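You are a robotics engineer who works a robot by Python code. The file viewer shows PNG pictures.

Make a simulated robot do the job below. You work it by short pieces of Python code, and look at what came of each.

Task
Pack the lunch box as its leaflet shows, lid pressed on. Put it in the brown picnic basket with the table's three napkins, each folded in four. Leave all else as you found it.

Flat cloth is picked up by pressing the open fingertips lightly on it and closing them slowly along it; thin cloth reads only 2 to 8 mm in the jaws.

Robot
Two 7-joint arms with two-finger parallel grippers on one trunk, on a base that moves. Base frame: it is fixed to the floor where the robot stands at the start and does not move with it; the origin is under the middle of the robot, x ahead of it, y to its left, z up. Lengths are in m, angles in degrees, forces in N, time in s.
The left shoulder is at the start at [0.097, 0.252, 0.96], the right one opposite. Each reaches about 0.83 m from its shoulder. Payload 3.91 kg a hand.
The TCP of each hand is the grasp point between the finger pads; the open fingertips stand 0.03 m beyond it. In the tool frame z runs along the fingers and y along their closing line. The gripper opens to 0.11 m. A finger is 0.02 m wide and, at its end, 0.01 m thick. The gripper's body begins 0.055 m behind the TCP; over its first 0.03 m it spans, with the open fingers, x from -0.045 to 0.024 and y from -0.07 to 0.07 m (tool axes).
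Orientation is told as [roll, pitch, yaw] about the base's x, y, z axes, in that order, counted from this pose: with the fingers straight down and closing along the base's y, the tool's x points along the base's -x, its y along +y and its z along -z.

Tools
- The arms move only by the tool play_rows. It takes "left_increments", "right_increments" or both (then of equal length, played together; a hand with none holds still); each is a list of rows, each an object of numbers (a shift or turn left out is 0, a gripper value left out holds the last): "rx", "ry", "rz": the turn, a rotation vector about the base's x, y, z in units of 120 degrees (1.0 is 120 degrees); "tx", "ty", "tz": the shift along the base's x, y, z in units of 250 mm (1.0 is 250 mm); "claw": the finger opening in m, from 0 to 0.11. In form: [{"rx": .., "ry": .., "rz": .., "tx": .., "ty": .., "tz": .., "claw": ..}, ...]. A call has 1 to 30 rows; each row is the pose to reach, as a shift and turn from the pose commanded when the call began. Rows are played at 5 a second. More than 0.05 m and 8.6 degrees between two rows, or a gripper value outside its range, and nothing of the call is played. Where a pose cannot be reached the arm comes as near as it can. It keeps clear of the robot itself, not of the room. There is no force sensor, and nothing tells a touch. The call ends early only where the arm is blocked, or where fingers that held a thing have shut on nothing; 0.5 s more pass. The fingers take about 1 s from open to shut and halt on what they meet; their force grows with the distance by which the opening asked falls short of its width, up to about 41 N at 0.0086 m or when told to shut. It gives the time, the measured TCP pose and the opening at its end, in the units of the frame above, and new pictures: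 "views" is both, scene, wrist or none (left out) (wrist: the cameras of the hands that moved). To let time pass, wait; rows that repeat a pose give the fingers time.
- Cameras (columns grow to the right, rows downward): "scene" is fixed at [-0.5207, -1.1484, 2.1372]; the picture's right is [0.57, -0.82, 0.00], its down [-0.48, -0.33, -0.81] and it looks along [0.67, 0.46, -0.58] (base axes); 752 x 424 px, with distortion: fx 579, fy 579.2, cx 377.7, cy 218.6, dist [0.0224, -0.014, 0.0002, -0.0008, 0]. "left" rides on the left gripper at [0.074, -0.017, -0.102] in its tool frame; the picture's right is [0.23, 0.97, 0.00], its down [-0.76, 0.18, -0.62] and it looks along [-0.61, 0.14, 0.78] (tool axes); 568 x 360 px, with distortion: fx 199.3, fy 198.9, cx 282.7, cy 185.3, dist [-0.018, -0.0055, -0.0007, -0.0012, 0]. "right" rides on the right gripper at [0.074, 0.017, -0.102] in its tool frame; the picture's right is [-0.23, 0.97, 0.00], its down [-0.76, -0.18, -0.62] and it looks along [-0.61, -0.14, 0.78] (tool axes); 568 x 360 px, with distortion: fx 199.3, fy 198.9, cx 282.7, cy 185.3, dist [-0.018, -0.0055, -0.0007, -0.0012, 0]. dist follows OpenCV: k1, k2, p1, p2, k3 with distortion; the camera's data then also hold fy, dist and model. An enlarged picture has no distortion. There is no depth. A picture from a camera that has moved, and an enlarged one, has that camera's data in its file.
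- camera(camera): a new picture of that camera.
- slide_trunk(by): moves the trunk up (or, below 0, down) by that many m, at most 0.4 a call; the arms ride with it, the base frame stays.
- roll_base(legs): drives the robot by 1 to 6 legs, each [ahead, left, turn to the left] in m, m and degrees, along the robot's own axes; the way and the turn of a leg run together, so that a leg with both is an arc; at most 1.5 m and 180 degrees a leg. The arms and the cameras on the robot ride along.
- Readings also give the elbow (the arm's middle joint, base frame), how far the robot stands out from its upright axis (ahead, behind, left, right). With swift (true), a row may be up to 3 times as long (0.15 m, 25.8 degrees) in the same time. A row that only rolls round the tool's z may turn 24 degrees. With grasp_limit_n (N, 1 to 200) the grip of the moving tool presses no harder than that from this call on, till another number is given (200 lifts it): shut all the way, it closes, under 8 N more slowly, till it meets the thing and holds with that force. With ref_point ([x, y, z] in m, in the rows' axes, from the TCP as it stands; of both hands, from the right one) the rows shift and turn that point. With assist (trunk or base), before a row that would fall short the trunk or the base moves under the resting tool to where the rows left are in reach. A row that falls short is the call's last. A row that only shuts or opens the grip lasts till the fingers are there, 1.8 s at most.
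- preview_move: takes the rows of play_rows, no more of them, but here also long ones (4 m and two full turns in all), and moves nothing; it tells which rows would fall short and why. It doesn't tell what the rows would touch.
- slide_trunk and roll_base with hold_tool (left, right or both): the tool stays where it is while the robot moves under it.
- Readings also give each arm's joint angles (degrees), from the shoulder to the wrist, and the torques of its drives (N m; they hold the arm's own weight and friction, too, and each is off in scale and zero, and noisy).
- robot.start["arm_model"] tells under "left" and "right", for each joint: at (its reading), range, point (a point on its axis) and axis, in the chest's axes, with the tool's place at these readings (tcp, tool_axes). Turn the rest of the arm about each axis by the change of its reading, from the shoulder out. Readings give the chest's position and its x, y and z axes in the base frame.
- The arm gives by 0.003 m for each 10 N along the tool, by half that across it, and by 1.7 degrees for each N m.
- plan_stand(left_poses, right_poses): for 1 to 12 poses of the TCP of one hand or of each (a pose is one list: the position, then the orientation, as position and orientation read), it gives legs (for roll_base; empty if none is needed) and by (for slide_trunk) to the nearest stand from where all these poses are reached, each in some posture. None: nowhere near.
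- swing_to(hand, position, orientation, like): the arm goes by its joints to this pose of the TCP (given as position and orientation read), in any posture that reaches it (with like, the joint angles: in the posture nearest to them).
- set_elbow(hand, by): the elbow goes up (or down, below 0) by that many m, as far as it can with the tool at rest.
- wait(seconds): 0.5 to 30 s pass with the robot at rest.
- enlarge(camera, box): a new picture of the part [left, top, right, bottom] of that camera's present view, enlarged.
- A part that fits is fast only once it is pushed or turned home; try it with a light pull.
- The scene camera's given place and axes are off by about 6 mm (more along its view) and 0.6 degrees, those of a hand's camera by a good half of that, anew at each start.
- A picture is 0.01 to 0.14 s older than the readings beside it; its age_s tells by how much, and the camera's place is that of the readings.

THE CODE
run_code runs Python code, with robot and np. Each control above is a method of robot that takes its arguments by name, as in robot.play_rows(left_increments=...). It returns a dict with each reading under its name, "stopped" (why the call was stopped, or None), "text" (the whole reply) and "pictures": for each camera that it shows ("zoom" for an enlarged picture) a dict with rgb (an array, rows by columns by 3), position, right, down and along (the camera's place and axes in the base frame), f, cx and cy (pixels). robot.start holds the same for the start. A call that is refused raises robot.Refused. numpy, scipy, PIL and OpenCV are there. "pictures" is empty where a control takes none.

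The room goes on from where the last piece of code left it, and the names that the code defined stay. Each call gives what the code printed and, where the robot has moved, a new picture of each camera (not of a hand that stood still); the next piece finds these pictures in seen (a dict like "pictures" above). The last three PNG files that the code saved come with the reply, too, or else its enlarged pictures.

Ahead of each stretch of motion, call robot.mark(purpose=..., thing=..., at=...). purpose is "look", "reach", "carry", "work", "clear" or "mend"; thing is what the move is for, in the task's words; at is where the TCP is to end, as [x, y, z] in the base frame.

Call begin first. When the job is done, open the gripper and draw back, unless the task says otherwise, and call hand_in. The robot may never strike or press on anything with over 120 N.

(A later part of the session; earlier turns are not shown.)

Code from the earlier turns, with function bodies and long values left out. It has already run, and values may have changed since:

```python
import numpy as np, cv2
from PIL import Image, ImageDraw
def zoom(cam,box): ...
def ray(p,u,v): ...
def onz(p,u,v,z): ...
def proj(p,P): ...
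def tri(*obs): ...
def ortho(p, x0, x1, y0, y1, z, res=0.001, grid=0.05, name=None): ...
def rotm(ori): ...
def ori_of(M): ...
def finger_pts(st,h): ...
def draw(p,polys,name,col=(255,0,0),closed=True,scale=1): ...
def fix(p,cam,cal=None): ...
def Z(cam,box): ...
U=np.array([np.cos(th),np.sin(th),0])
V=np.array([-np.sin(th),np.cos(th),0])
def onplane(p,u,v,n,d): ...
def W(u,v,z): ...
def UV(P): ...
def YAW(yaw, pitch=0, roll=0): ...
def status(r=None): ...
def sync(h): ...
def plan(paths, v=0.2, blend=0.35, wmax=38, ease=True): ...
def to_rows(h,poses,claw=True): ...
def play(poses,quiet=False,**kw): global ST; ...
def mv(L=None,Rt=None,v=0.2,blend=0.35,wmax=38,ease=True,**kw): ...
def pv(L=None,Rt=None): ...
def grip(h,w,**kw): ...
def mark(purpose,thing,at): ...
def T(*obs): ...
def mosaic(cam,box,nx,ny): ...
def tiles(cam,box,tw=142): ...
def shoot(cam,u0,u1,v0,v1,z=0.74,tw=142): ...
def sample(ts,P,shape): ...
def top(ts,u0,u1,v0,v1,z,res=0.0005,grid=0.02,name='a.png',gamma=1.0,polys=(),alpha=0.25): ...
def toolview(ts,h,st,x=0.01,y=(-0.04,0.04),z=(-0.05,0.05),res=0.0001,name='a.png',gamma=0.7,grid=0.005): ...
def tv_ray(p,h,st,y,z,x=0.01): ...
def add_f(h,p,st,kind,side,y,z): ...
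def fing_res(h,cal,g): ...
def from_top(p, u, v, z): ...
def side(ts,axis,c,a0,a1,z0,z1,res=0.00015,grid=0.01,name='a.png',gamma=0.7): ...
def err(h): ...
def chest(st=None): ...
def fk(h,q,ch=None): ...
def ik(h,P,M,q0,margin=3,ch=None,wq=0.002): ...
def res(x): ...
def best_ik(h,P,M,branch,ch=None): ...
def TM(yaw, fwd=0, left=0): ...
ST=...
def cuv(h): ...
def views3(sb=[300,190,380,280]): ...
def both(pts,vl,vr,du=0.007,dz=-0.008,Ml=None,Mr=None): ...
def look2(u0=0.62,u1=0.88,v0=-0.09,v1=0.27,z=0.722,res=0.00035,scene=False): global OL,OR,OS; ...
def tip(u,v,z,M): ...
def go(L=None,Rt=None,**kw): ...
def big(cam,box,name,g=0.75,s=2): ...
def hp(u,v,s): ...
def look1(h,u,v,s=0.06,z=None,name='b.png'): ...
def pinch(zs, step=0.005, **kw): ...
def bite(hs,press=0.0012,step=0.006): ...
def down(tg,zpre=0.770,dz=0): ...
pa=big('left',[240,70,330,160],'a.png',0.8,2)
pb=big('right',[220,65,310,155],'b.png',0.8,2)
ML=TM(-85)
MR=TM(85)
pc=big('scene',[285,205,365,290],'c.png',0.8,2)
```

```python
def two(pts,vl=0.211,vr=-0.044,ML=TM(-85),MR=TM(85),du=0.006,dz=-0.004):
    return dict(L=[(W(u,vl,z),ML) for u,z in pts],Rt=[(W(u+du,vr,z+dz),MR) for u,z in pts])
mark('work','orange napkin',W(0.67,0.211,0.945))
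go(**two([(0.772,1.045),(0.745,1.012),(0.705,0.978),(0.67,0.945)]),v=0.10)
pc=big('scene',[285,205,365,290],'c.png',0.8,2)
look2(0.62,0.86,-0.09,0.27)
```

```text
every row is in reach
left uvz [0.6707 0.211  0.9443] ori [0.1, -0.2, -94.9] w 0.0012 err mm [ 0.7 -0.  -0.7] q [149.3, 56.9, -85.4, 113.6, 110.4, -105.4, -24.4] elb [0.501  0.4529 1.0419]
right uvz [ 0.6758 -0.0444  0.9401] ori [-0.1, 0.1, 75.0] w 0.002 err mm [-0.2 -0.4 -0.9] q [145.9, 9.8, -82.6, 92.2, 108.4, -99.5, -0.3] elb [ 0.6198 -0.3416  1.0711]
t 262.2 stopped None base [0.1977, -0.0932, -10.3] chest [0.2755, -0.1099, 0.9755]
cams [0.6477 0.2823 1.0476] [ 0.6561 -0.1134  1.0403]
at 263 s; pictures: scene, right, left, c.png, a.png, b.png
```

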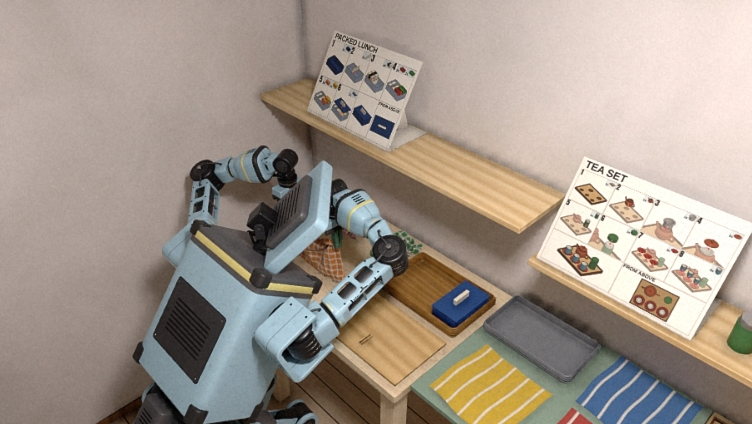

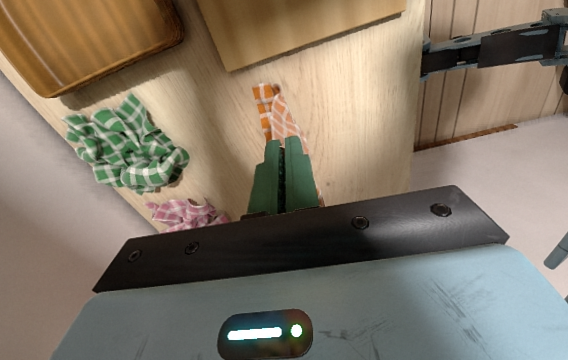

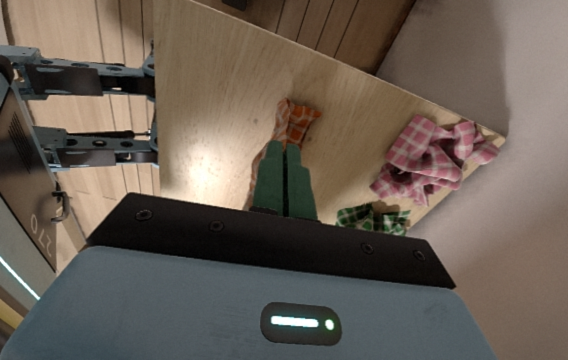

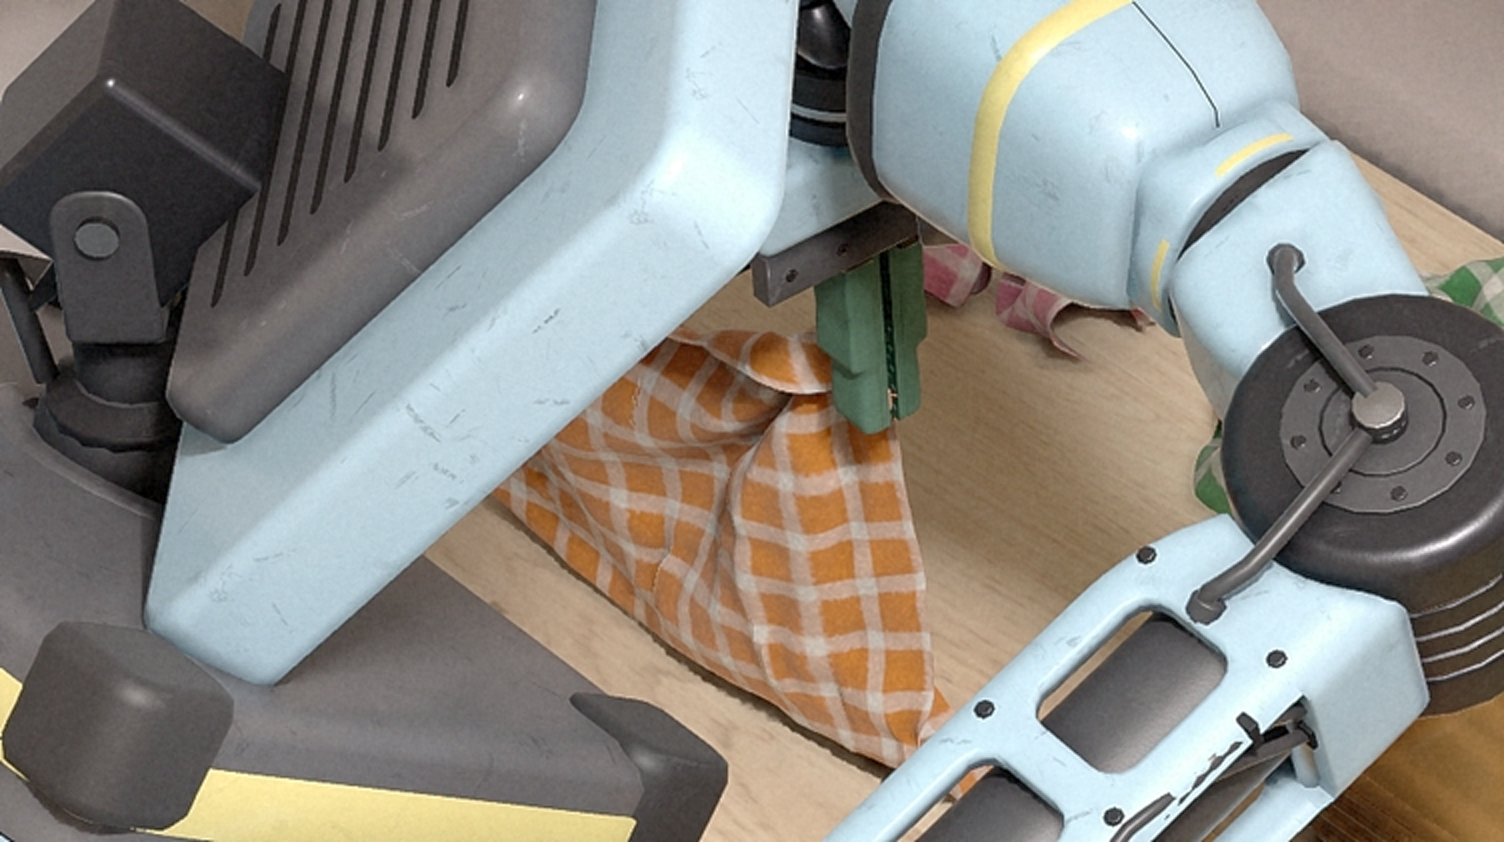

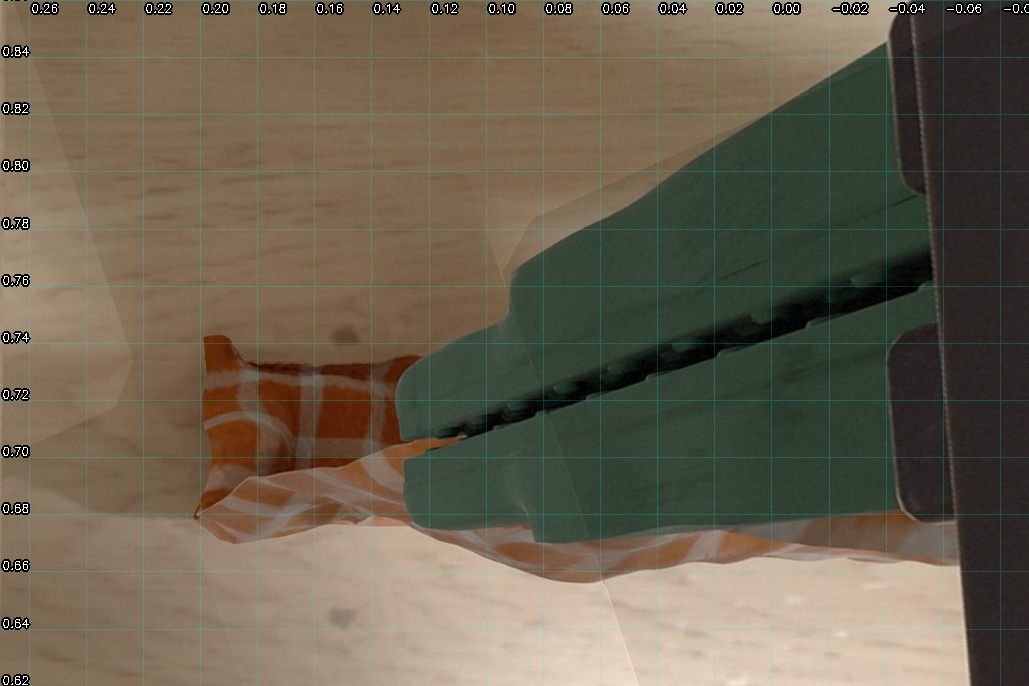

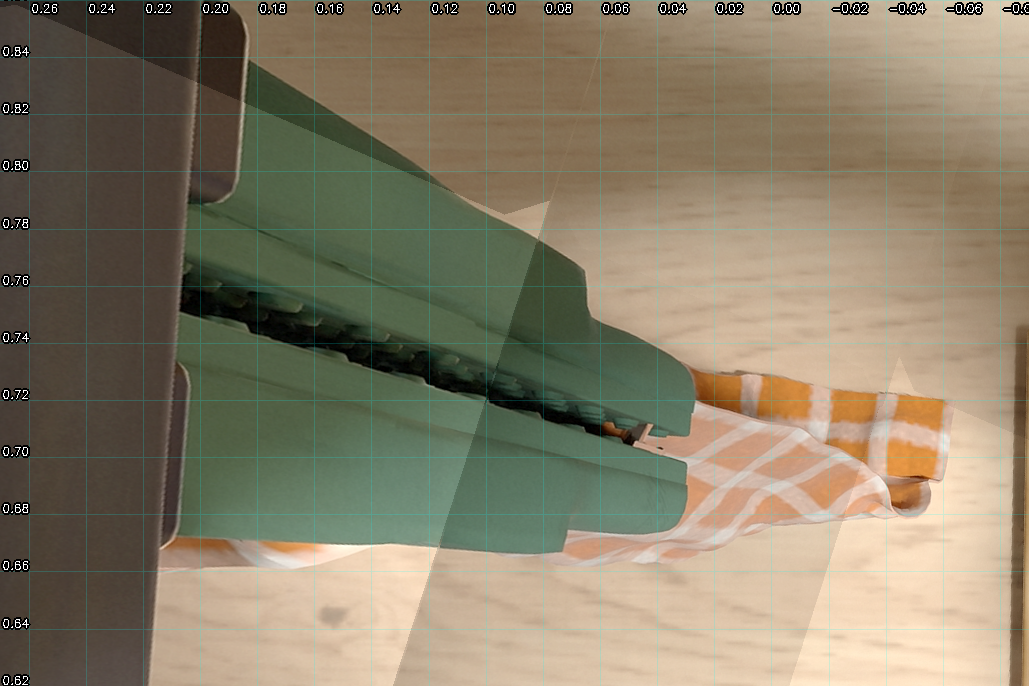

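```python
mark('work','orange napkin',W(0.615,0.211,0.825))
go(**two([(0.60,0.875),(0.592,0.845),(0.615,0.825)]),v=0.10)
pc=big('scene',[285,205,365,290],'c.png',0.8,2)
look2(0.54,0.80,-0.09,0.27)
```

```text
every row is in reach
left uvz [0.6153 0.2112 0.8247] ori [0.0, -0.3, -94.9] w 0.0012 err mm [ 0.3  0.2 -0.3] q [138.8, 66.2, -91.6, 132.7, 99.2, -93.0, -17.8] elb [0.4694 0.4825 0.9929]
right uvz [ 0.6211 -0.0437  0.8205] ori [0.1, 0.2, 75.2] w 0.002 err mm [ 0.1  0.3 -0.5] q [136.9, 11.5, -90.5, 109.6, 99.0, -88.4, 12.3] elb [ 0.6325 -0.3514  1.0149]
t 265.2 stopped None base [0.1977, -0.0932, -10.3] chest [0.2754, -0.1098, 0.9747]
cams [0.5927 0.2827 0.9275] [ 0.6017 -0.1129  0.9204]
at 265 s; pictures: scene, right, left, c.png, a.png, b.png
```

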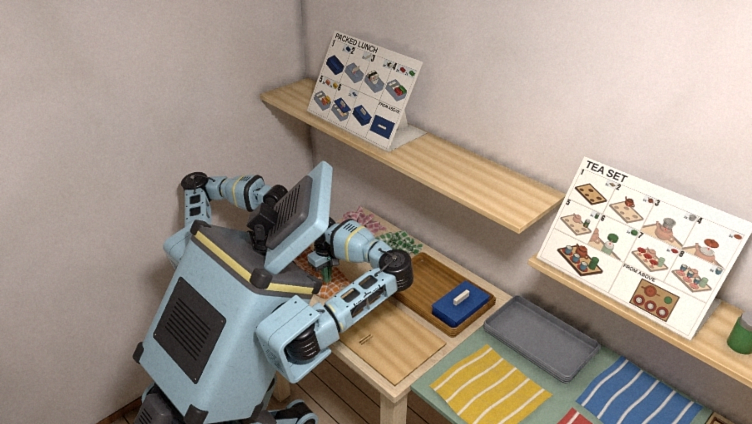

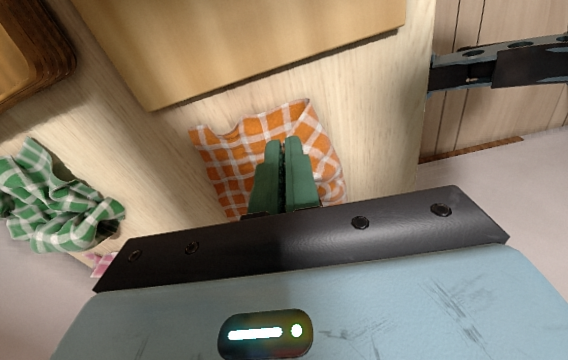

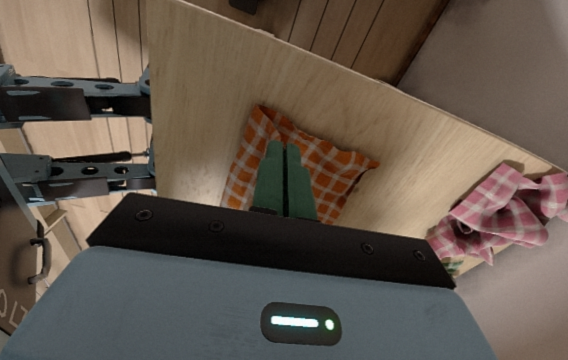

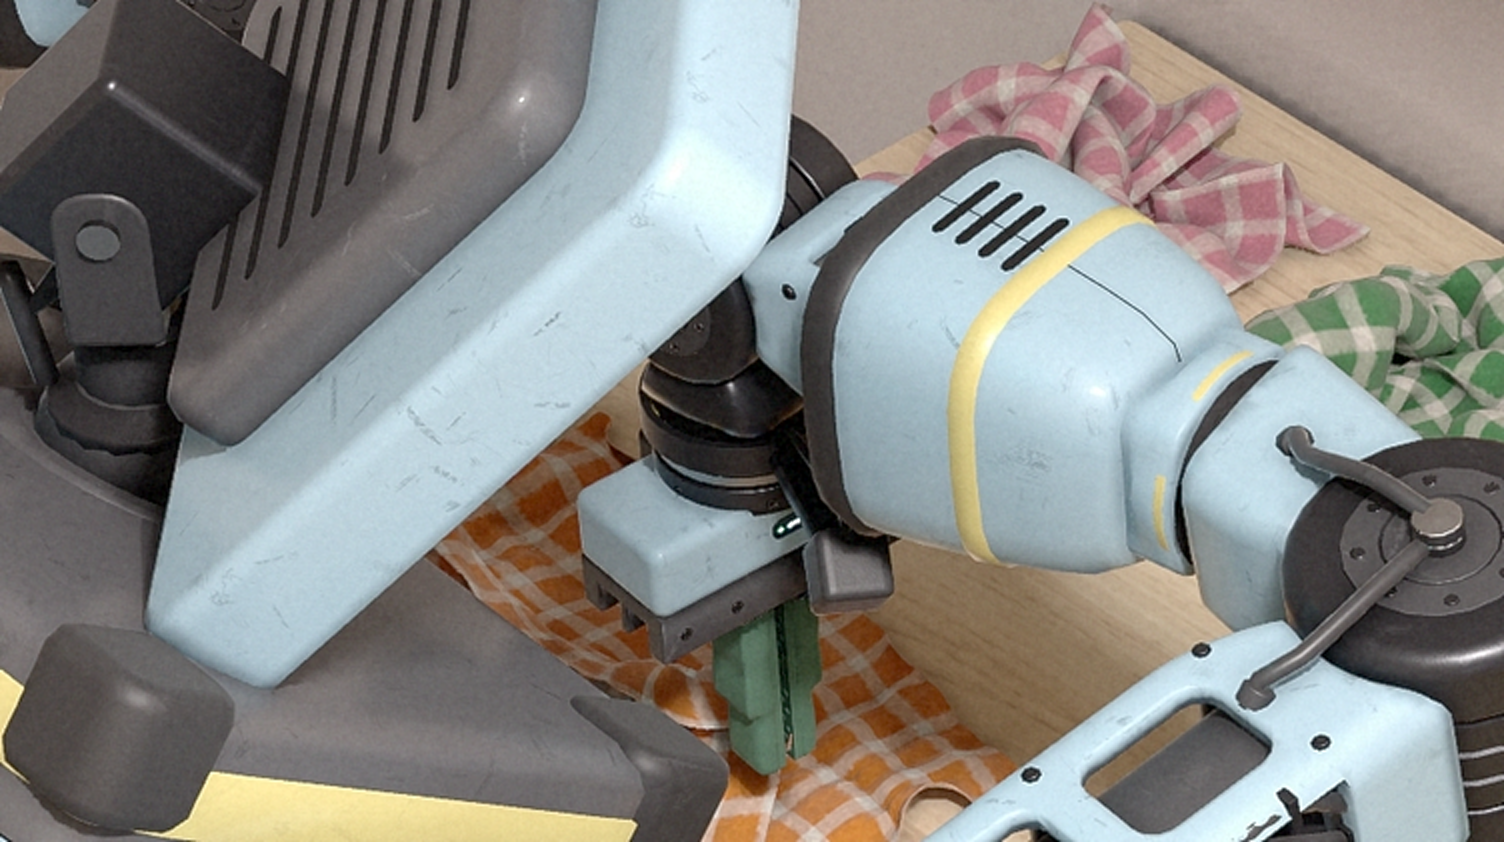

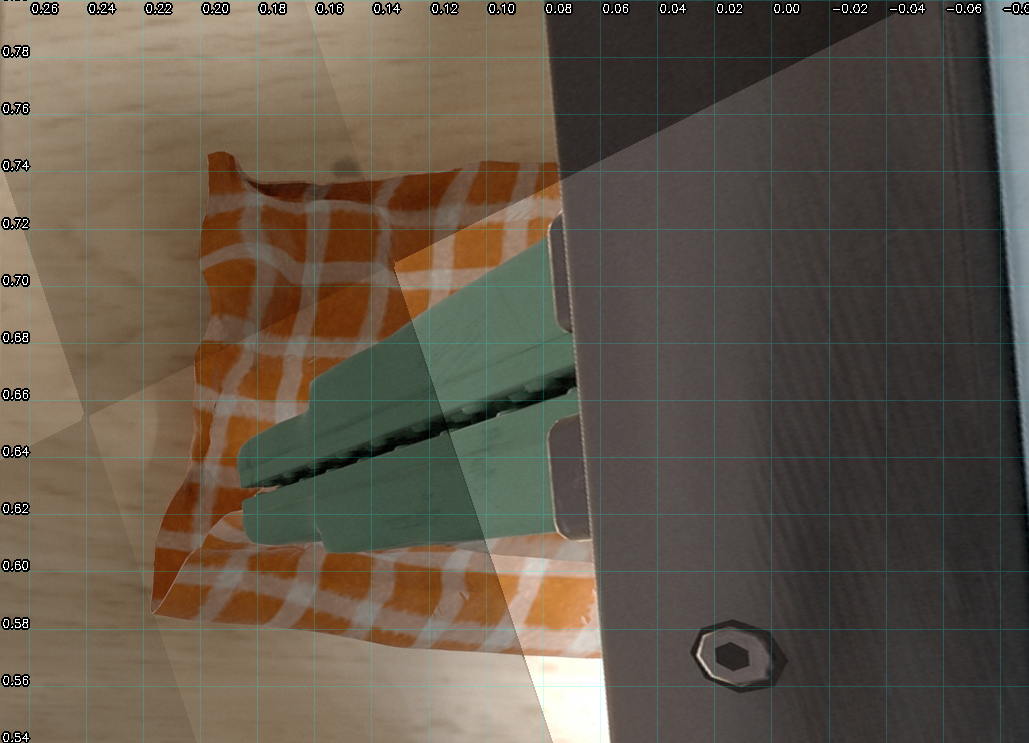

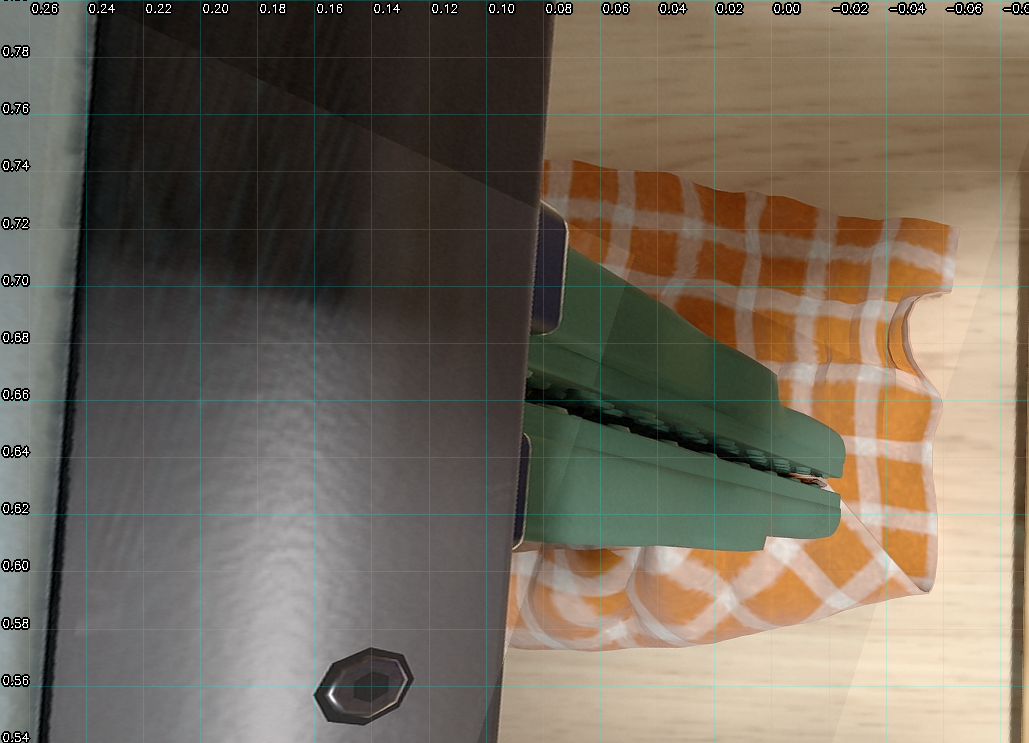

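```python
mark('work','orange napkin',W(0.738,0.196,0.772))
go(L=[(W(0.66,0.206,0.803),ML),(W(0.715,0.199,0.79),ML),(W(0.738,0.196,0.772),ML)],
   Rt=[(W(0.66,-0.048,0.799),MR),(W(0.705,-0.055,0.786),MR),(W(0.724,-0.057,0.768),MR)],v=0.08)
pc=big('scene',[295,235,375,320],'c.png',0.8,2)
look2(0.56,0.80,-0.11,0.25)
```

```text
every row is in reach
left uvz [0.7379 0.1959 0.7722] ori [0.3, -0.1, -94.8] w 0.0012 err mm [-0.1 -0.1  0.2] q [130.9, 51.5, -95.3, 106.8, 91.1, -86.7, -29.3] elb [0.5391 0.432  0.978 ]
right uvz [ 0.7243 -0.0569  0.7669] ori [0.1, 0.2, 75.2] w 0.002 err mm [ 0.3  0.1 -1.1] q [130.6, 11.3, -95.6, 90.6, 93.1, -85.2, -6.5] elb [ 0.6353 -0.3501  0.9819]
t 267.7 stopped None base [0.1977, -0.0932, -10.3] chest [0.2745, -0.1096, 0.9795]
cams [0.7152 0.2669 0.8747] [ 0.705  -0.1259  0.8672]
at 268 s; pictures: scene, right, left, c.png, a.png, b.png
```

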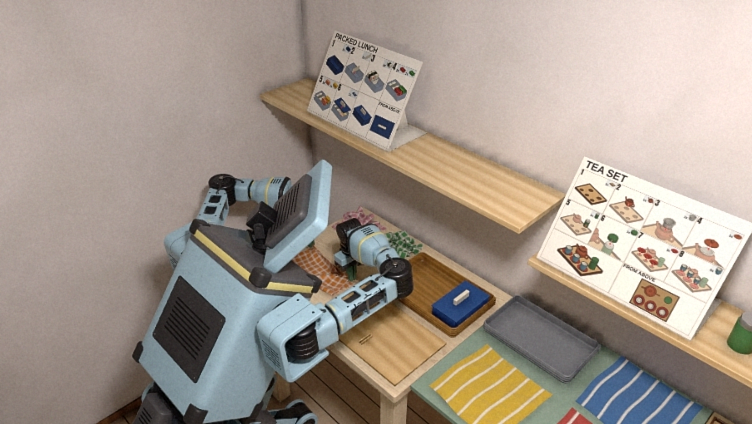

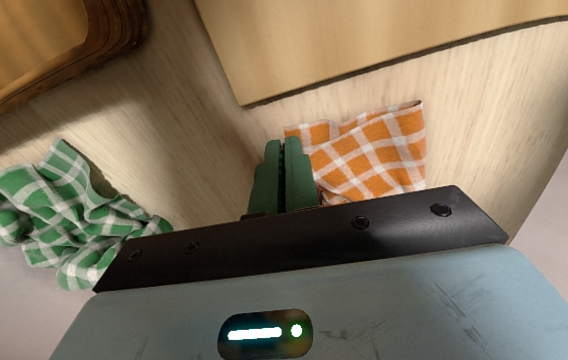

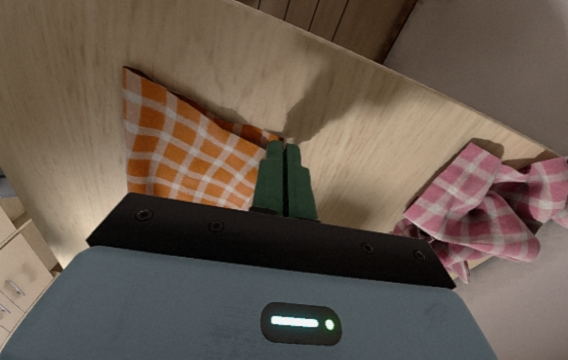

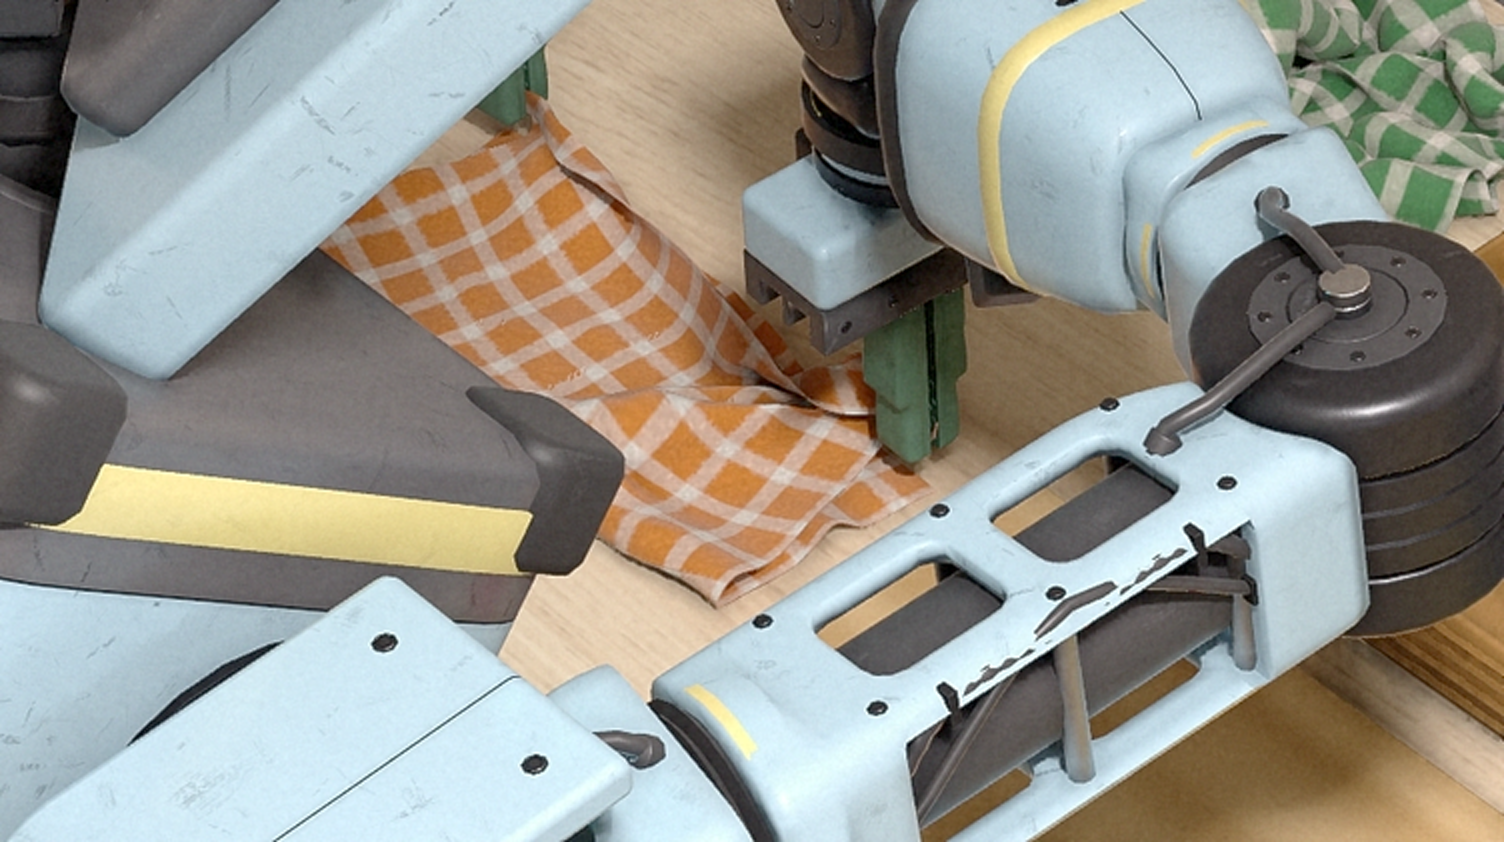

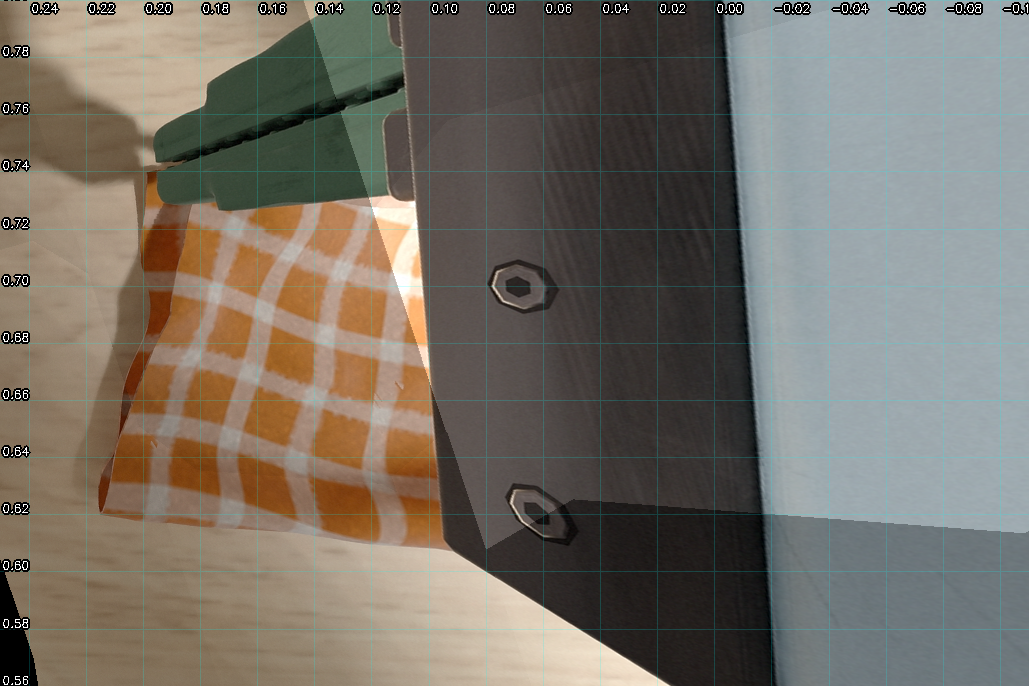

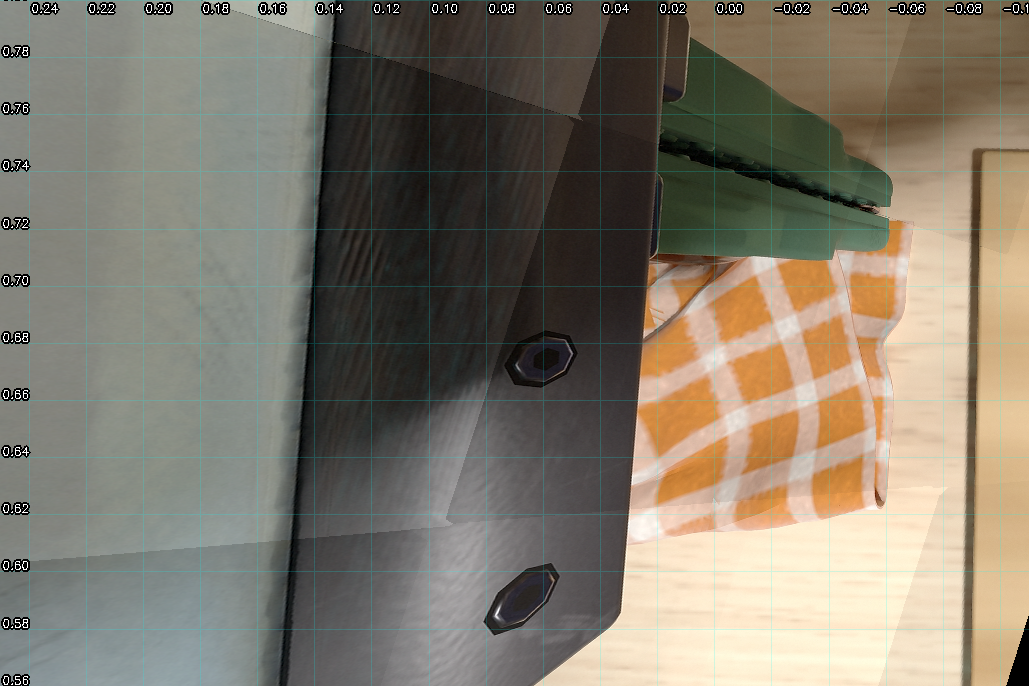

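```python
print({h:[j['range'] for j in robot.start['arm_model'][h]['joints']] if 'joints' in robot.start['arm_model'][h] else robot.start['arm_model'][h] for h in ('left','right')})
mark('work','orange napkin',W(0.740,0.198,0.761))
go(L=[(W(0.740,0.198,0.761),ML)],Rt=[(W(0.726,-0.060,0.756),MR)],v=0.05,quiet=True)
mark('clear','orange napkin',W(0.745,0.205,0.83))
go(L=[(W(0.744,0.200,0.764),ML,0.022),(W(0.748,0.21,0.79),TM(-90),0.04),(W(0.748,0.21,0.83),TM(-110),0.05)],
   Rt=[(W(0.730,-0.062,0.759),MR,0.022),(W(0.732,-0.07,0.79),MR,0.04),(W(0.70,-0.05,0.86),TM(90),0.05)],v=[0.012,0.07,0.15])
pc=big('scene',[295,235,375,320],'c.png',0.8,2)
look2(0.56,0.80,-0.11,0.25)
```

```text
{'left': {'at': [154.2, 6.92, -83.56, 86.28, 115.69, -100.09, 83.22], 'range': [[-66.0, 170.0], [-23.0, 147.0], [-147.0, 147.0], [2.0, 144.0], [-164.0, 164.0], [-115.0, 115.0], [-172.0, 172.0]], 'point': [[0.02, 0.182, 0.0], [0.02, 0.252, 0.0], [0.0631, 0.264, 0.0892], [0.1623, 0.2625, 0.3021], [0.1733, 0.1721, 0.3497], [0.169, -0.0319, 0.3944], [0.2029, -0.0323, 0.3512]], 'axis': [[0.0, -1.0, 0.0], [-0.9003, 0.0, 0.4353], [-0.4321, -0.1205, -0.8937], [0.9005, -0.1114, -0.4203], [0.0208, 0.9765, -0.2143], [-0.7818, -0.1177, -0.6123], [-0.6171, 0.0065, 0.7868]], 'slides': [False, False, False, False, False, False, False], 'tcp': [0.2862, -0.0332, 0.2449], 'tool_axes': [[-0.7868, 0.0003, -0.6172], [0.0042, 1.0, -0.0049], [0.6171, -0.0065, -0.7868]]}, 'right': {'at': [75.41, 137.61, -26.14, 138.46, 129.37, -76.69, 17.6], 'range': [[-66.0, 170.0], [-23.0, 147.0], [-147.0, 147.0], [2.0, 144.0], [-164.0, 164.0], [-115.0, 115.0], [-172.0, 172.0]], 'point': [[0.02, -0.182, 0.0], [0.02, -0.252, 0.0], [-0.0514, -0.3193, 0.0186], [-0.2025, -0.4861, 0.0857], [-0.1191, -0.4785, 0.1453], [0.0638, -0.4181, 0.2262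], [0.0976, -0.4184, 0.1828]], 'axis': [[0.0, -1.0, 0.0], [-0.2519, 0.0, -0.9678], [-0.7148, -0.6742, 0.186], [-0.4747, 0.663, 0.5788], [0.8756, 0.2889, 0.3872], [0.2319, -0.9545, 0.1877], [0.614, -0.006, -0.7893]], 'slides': [False, False, False, False, False, False, False], 'tcp': [0.1805, -0.4193, 0.0762], 'tool_axes': [[-0.7893, 0.0043, -0.614], [0.0071, 1.0, -0.0021], [0.614, -0.006, -0.7893]]}}
every row is in reach
every row is in reach
left uvz [0.7482 0.2098 0.8302] ori [0.2, -0.1, -119.9] w 0.0513 err mm [ 0.2 -0.2  0.2] q [137.6, 51.9, -93.6, 103.4, 96.9, -92.5, -58.0] elb [0.5351 0.4334 1.0019]
right uvz [ 0.6996 -0.0496  0.8594] ori [0.0, 0.2, 80.4] w 0.051 err mm [-0.4  0.4 -0.6] q [139.4, 11.1, -89.4, 93.4, 101.7, -92.3, -8.1] elb [ 0.6293 -0.349   1.0318]
t 271.1 stopped None base [0.1977, -0.0932, -10.3] chest [0.2752, -0.1099, 0.9765]
cams [0.758  0.2839 0.9331] [ 0.6865 -0.1202  0.9594]
at 271 s; pictures: scene, right, left, c.png, a.png, b.png
```

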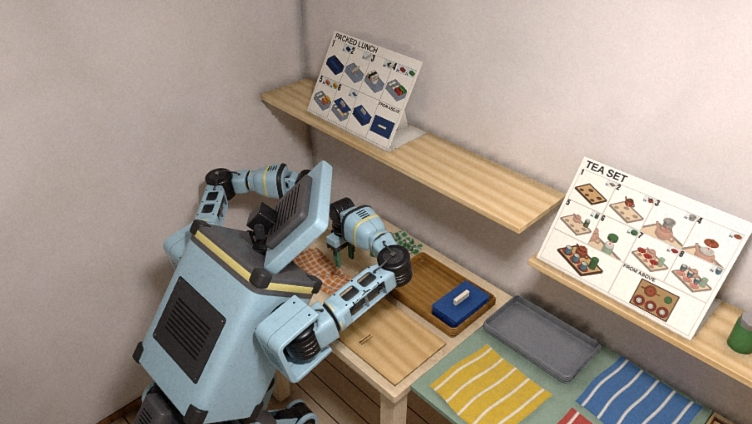

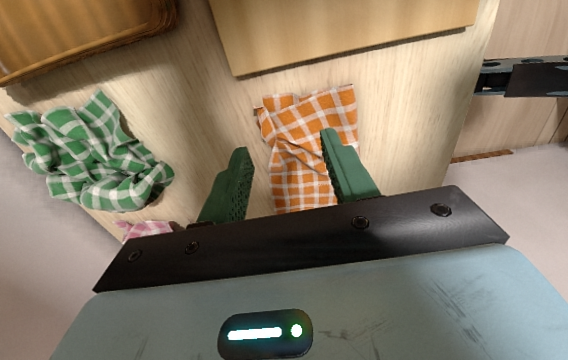

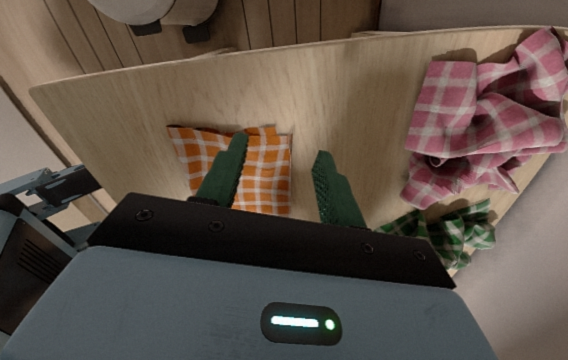

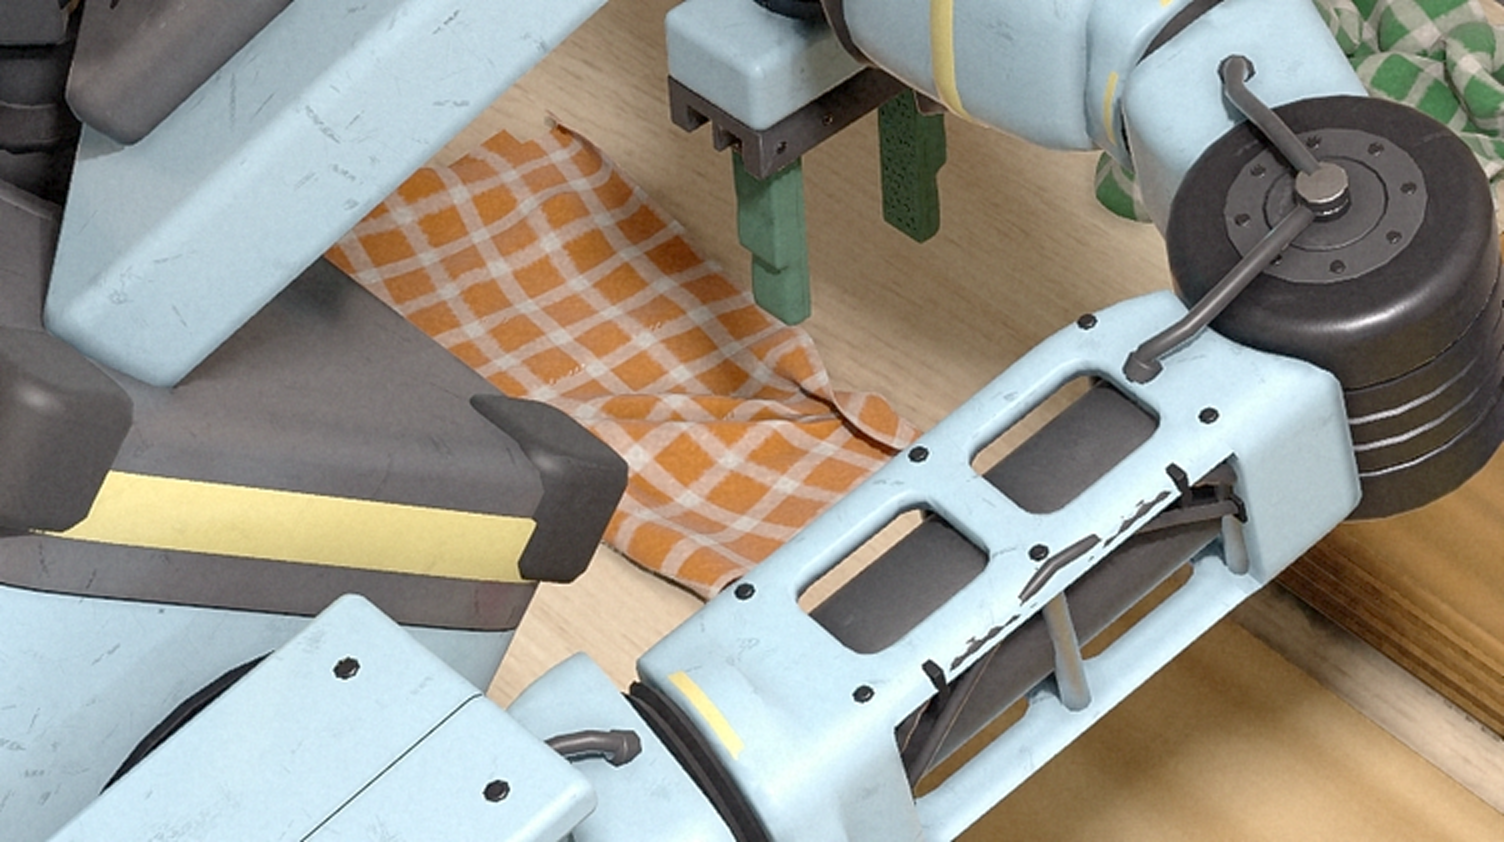

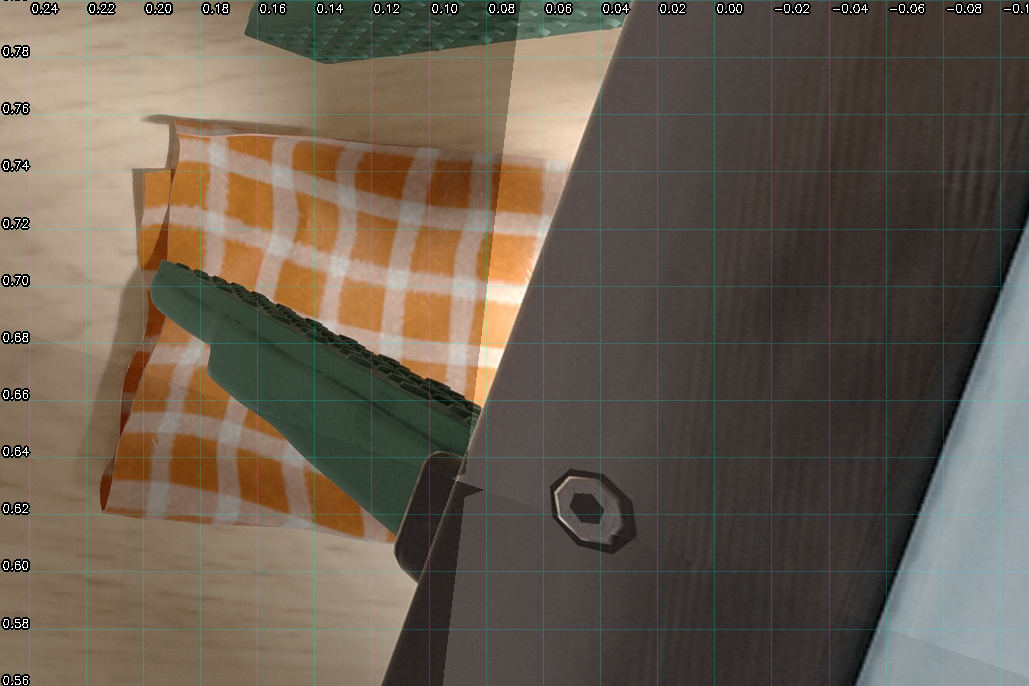

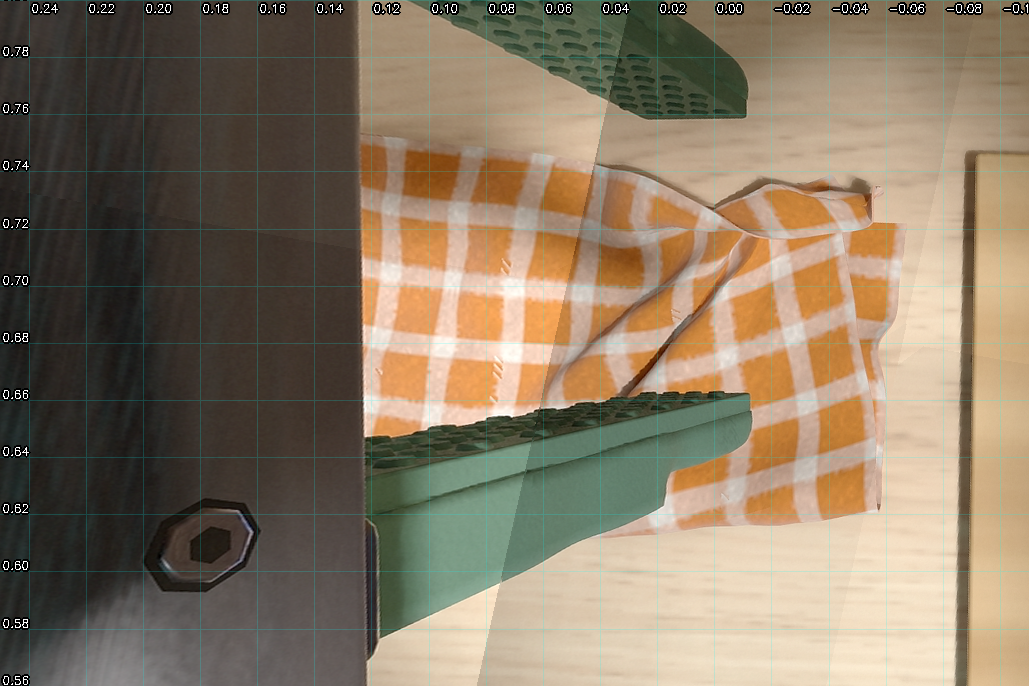

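```python
from scipy.spatial import cKDTree
def _box(x0,x1,y0,y1,z0,z1,s=0.008):
    g=np.stack(np.meshgrid(*[np.linspace(a,b,max(2,int(np.ceil((b-a)/s))+1)) for a,b in ((x0,x1),(y0,y1),(z0,z1))],indexing='ij'),-1).reshape(-1,3); return g
def hull(h):
    s=1 if h=='right' else -1
    cyl=_box(-.045,.045,-.045,.045,-0.29,-0.12); cyl=cyl[np.hypot(cyl[:,0],cyl[:,1])<0.046]
    return np.vstack([_box(-.045,.024,-.07,.07,-.12,-.055),_box(-.01,.01,-.02,.02,-.055,.03),_box(.05,.10,s*.017-.025,s*.017+.025,-.135,-.09),cyl])
HULL={h:hull(h) for h in ('left','right')}
def gap(pl,pr):
    A=HULL['left']@pl[1].T+pl[0]; B=HULL['right']@pr[1].T+pr[0]
    return round(cKDTree(A).query(B)[0].min(),3)
R1=tip(0.748,0.188,0.72,TM(45,4,4)); L0=tip(0.60,0.24,0.78,TM(-45,8,-8))
R2=tip(0.748,0.188,0.735,TM(70,-4,28)); L1=tip(0.627,0.209,0.722,TM(-45,3,-3))
print(gap(L0,R1),gap(L1,R2))
L2=tip(0.627,0.20,0.82,TM(-45,6,-3)); R3=tip(0.742,0.18,0.815,TM(70,-4,28))
L3=tip(0.622,-0.02,0.735,TM(-45,6,0)); R4=tip(0.732,-0.025,0.73,TM(70,-12,28))
print(gap(L2,R3),gap(L3,R4))
t=pv(L=[L0,L0,L0,L1,L2,L3],Rt=[tip(0.73,0.08,0.80,TM(60,4,4)),R1,R2,R2,R3,R4])
```

```text
0.044 0.021
0.019 0.012
right hand would fall short: row 2, 3, 4, 5 (row 2: the arm would meet the robot's body; short by 0.136 m and 15.0 degrees; another posture of the arm reaches the last pose; with assist the robot looks for a place from which the rows are in reach)
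at 271 s; pictures: scene
```

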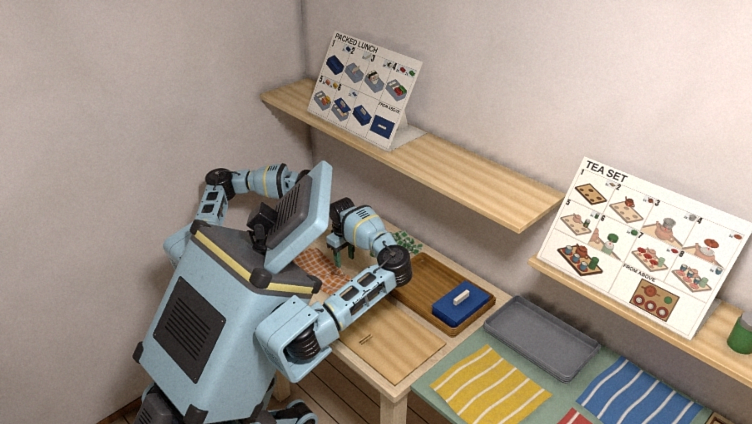

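```python
for nm,p in (('far',R1),('far lean',R2),('near',tip(0.633,0.209,0.72,TM(-45))),('near135',tip(0.633,0.209,0.72,TM(135))),('far v.12',tip(0.748,0.12,0.72,TM(45))),('far v.09',tip(0.748,0.09,0.72,TM(45)))):
    print(nm,best_ik('right',*p,0))
t=pv(L=[L0,L0,L0],Rt=[tip(0.73,0.0,0.80,TM(60)),tip(0.75,0.05,0.74,TM(45)),tip(0.75,0.10,0.74,TM(45))])
print(fk('right',np.array(ST['right_joint angles']))[2]@np.array([U,V,[0,0,1]]).T)
print(ST['text'])
```

```text
far (array([124., -23., -90.,  51.,  83., -77.,  29.]), np.float64(25.2), array([ 0.6 , -0.16,  0.94]))
far lean (array([123., -18., -90.,  49., 102., -65.,  -8.]), np.float64(0.0), array([ 0.61, -0.18,  0.94]))
near (array([123., -23., -90.,  68.,  85., -82., 135.]), np.float64(31.2), array([ 0.6 , -0.16,  0.94]))
near135 (array([123., -23., -90.,  68.,  85., -82., -45.]), np.float64(31.1), array([ 0.6 , -0.16,  0.94]))
far v.12 (array([125., -23., -90.,  45.,  87., -88.,  22.]), np.float64(3.0), array([ 0.6 , -0.16,  0.95]))
far v.09 (array([127., -17., -94.,  53.,  92., -87.,  25.]), np.float64(0.0), array([ 0.61, -0.19,  0.96]))
right hand would fall short: row 3 (row 3: the arm would meet the robot's body; short by 0.038 m and 0.0 degrees; no clear posture reaches the last pose from here; it does with the base 0.071 m ahead and 0.071 to the left; it does with the tool turned by [15.0, -3.0, 0.0] degrees about the base axes; with assist the robot looks for a place from which the rows are in reach)
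[[ 0.3047 -0.2425  0.9643]
 [ 0.3042 -0.3125  0.9643]
 [ 0.4    -0.3325  0.9842]
 [ 0.6293 -0.3495  1.032 ]
 [ 0.6718 -0.2564  1.0417]
 [ 0.7001 -0.0496  1.0496]
 [ 0.7    -0.0496  0.9946]]
clock: 271.1
left_position: [0.7733, 0.0767, 0.8302]
left_orientation: [0.2, -0.1, -119.9]
left_grip_width: 0.0513
left_joint angles: [137.6, 51.9, -93.6, 103.4, 96.9, -92.5, -58.0]
left_joint torques: [16.3, -1.62, 7.8, -0.51, -0.12, -0.05, 0.09]
left_elbow: [0.6022, 0.3339, 1.0019]
right_position: [0.6804, -0.1703, 0.8594]
right_orientation: [0.0, 0.2, 80.4]
right_grip_width: 0.051
right_joint angles: [139.4, 11.1, -89.4, 93.4, 101.7, -92.3, -8.1]
right_joint torques: [19.38, 1.03, 8.46, -2.38, -0.01, 0.01, 0.15]
right_elbow: [0.5591, -0.453, 1.0318]
left joints allow a turn about the tool's z of: [110.0, -230.0]
right joints allow a turn about the tool's z of: [190.0, -160.0]
trunk travel left (down, up): [-0.222, 0.292]
robot x, y, heading: [0.1977, -0.0932, -10.3]
stands out: [0.6, 0.32, 0.56, 0.34]
chest position: [0.2752, -0.1099, 0.9765]
chest axes: [[0.7784, -0.1427, -0.6113], [0.1804, 0.9836, 0.0001], [0.6012, -0.1103, 0.7914]]
at 271 s; pictures: scene
```

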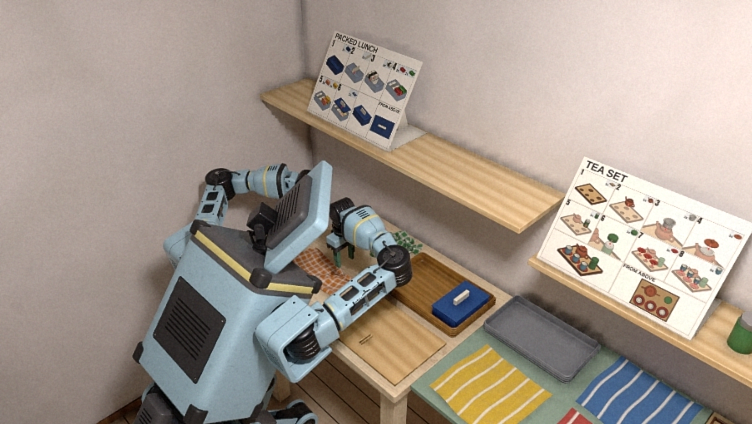

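```python
La=tip(0.720,-0.052,0.775,TM(-45)); Ra=tip(0.60,-0.09,0.79,TM(45,8,8))
Lb=tip(0.720,-0.052,0.722,TM(-45))
Lc=tip(0.722,-0.056,0.738,TM(-70,-8,-28)); Rc=tip(0.627,-0.052,0.718,TM(45,5,5))
Ld=tip(0.727,-0.13,0.84,TM(-70,-8,-28)); Rd=tip(0.618,-0.13,0.836,TM(45,6,3))
Le=tip(0.735,0.06,0.74,TM(-70,-10,-28)); Re=tip(0.625,0.07,0.736,TM(45,6,3))
print(gap(La,Ra),gap(Lb,Ra),gap(Lc,Rc),gap(Ld,Rd),gap(Le,Re))
t=pv(L=[La,Lb,Lc,Lc,Ld,Le],Rt=[Ra,Ra,Ra,Rc,Rd,Re])
t=pv(L=[La,Lb,Lb],Rt=[Ra,Ra,tip(0.66,-0.052,0.718,TM(45))])
```

```text
0.014 0.018 0.002 0.007 0.006
every row is in reach
right hand would fall short: row 3 (row 3: the arm would meet the other arm; short by 0.012 m and 1.0 degrees; another posture of the arm reaches the last pose; with assist the robot looks for a place from which the rows are in reach)
at 271 s; pictures: scene
```

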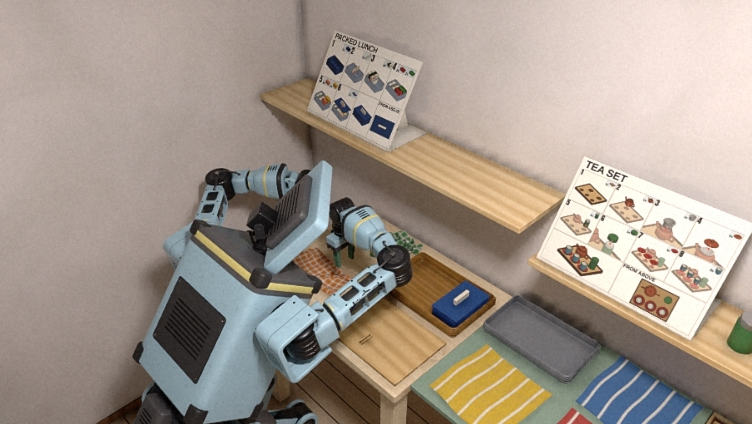

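```python
def wire(im,p,h,box,col,s=2):
    x0,x1,y0,y1,z0,z1=box; P=np.array(ST[h+'_position']); M=rotm(ST[h+'_orientation'])
    C=np.array([[x,y,z] for x in (x0,x1) for y in (y0,y1) for z in (z0,z1)]); q=(proj(p,C@M.T+P)+.5)*s-.5
    for i in range(8):
        for b in (1,2,4):
            if not i&b: cv2.line(im,tuple(int(a) for a in q[i]),tuple(int(a) for a in q[i|b]),col,1,cv2.LINE_AA)
p=Z('scene',[320,200,380,272]); im=cv2.resize(p['rgb'],None,fx=2,fy=2,interpolation=cv2.INTER_CUBIC)
wire(im,p,'right',(-.024,.024,-.05,.05,-.10,-.055),(255,0,0)); wire(im,p,'right',(.055,.095,-.004,.038,-.135,-.09),(255,255,0)); wire(im,p,'right',(-.01,.01,.0255,.0355,0,.03),(0,0,255))
Image.fromarray(im).save('a.png')
```

```text
at 271 s; pictures: a.png
```

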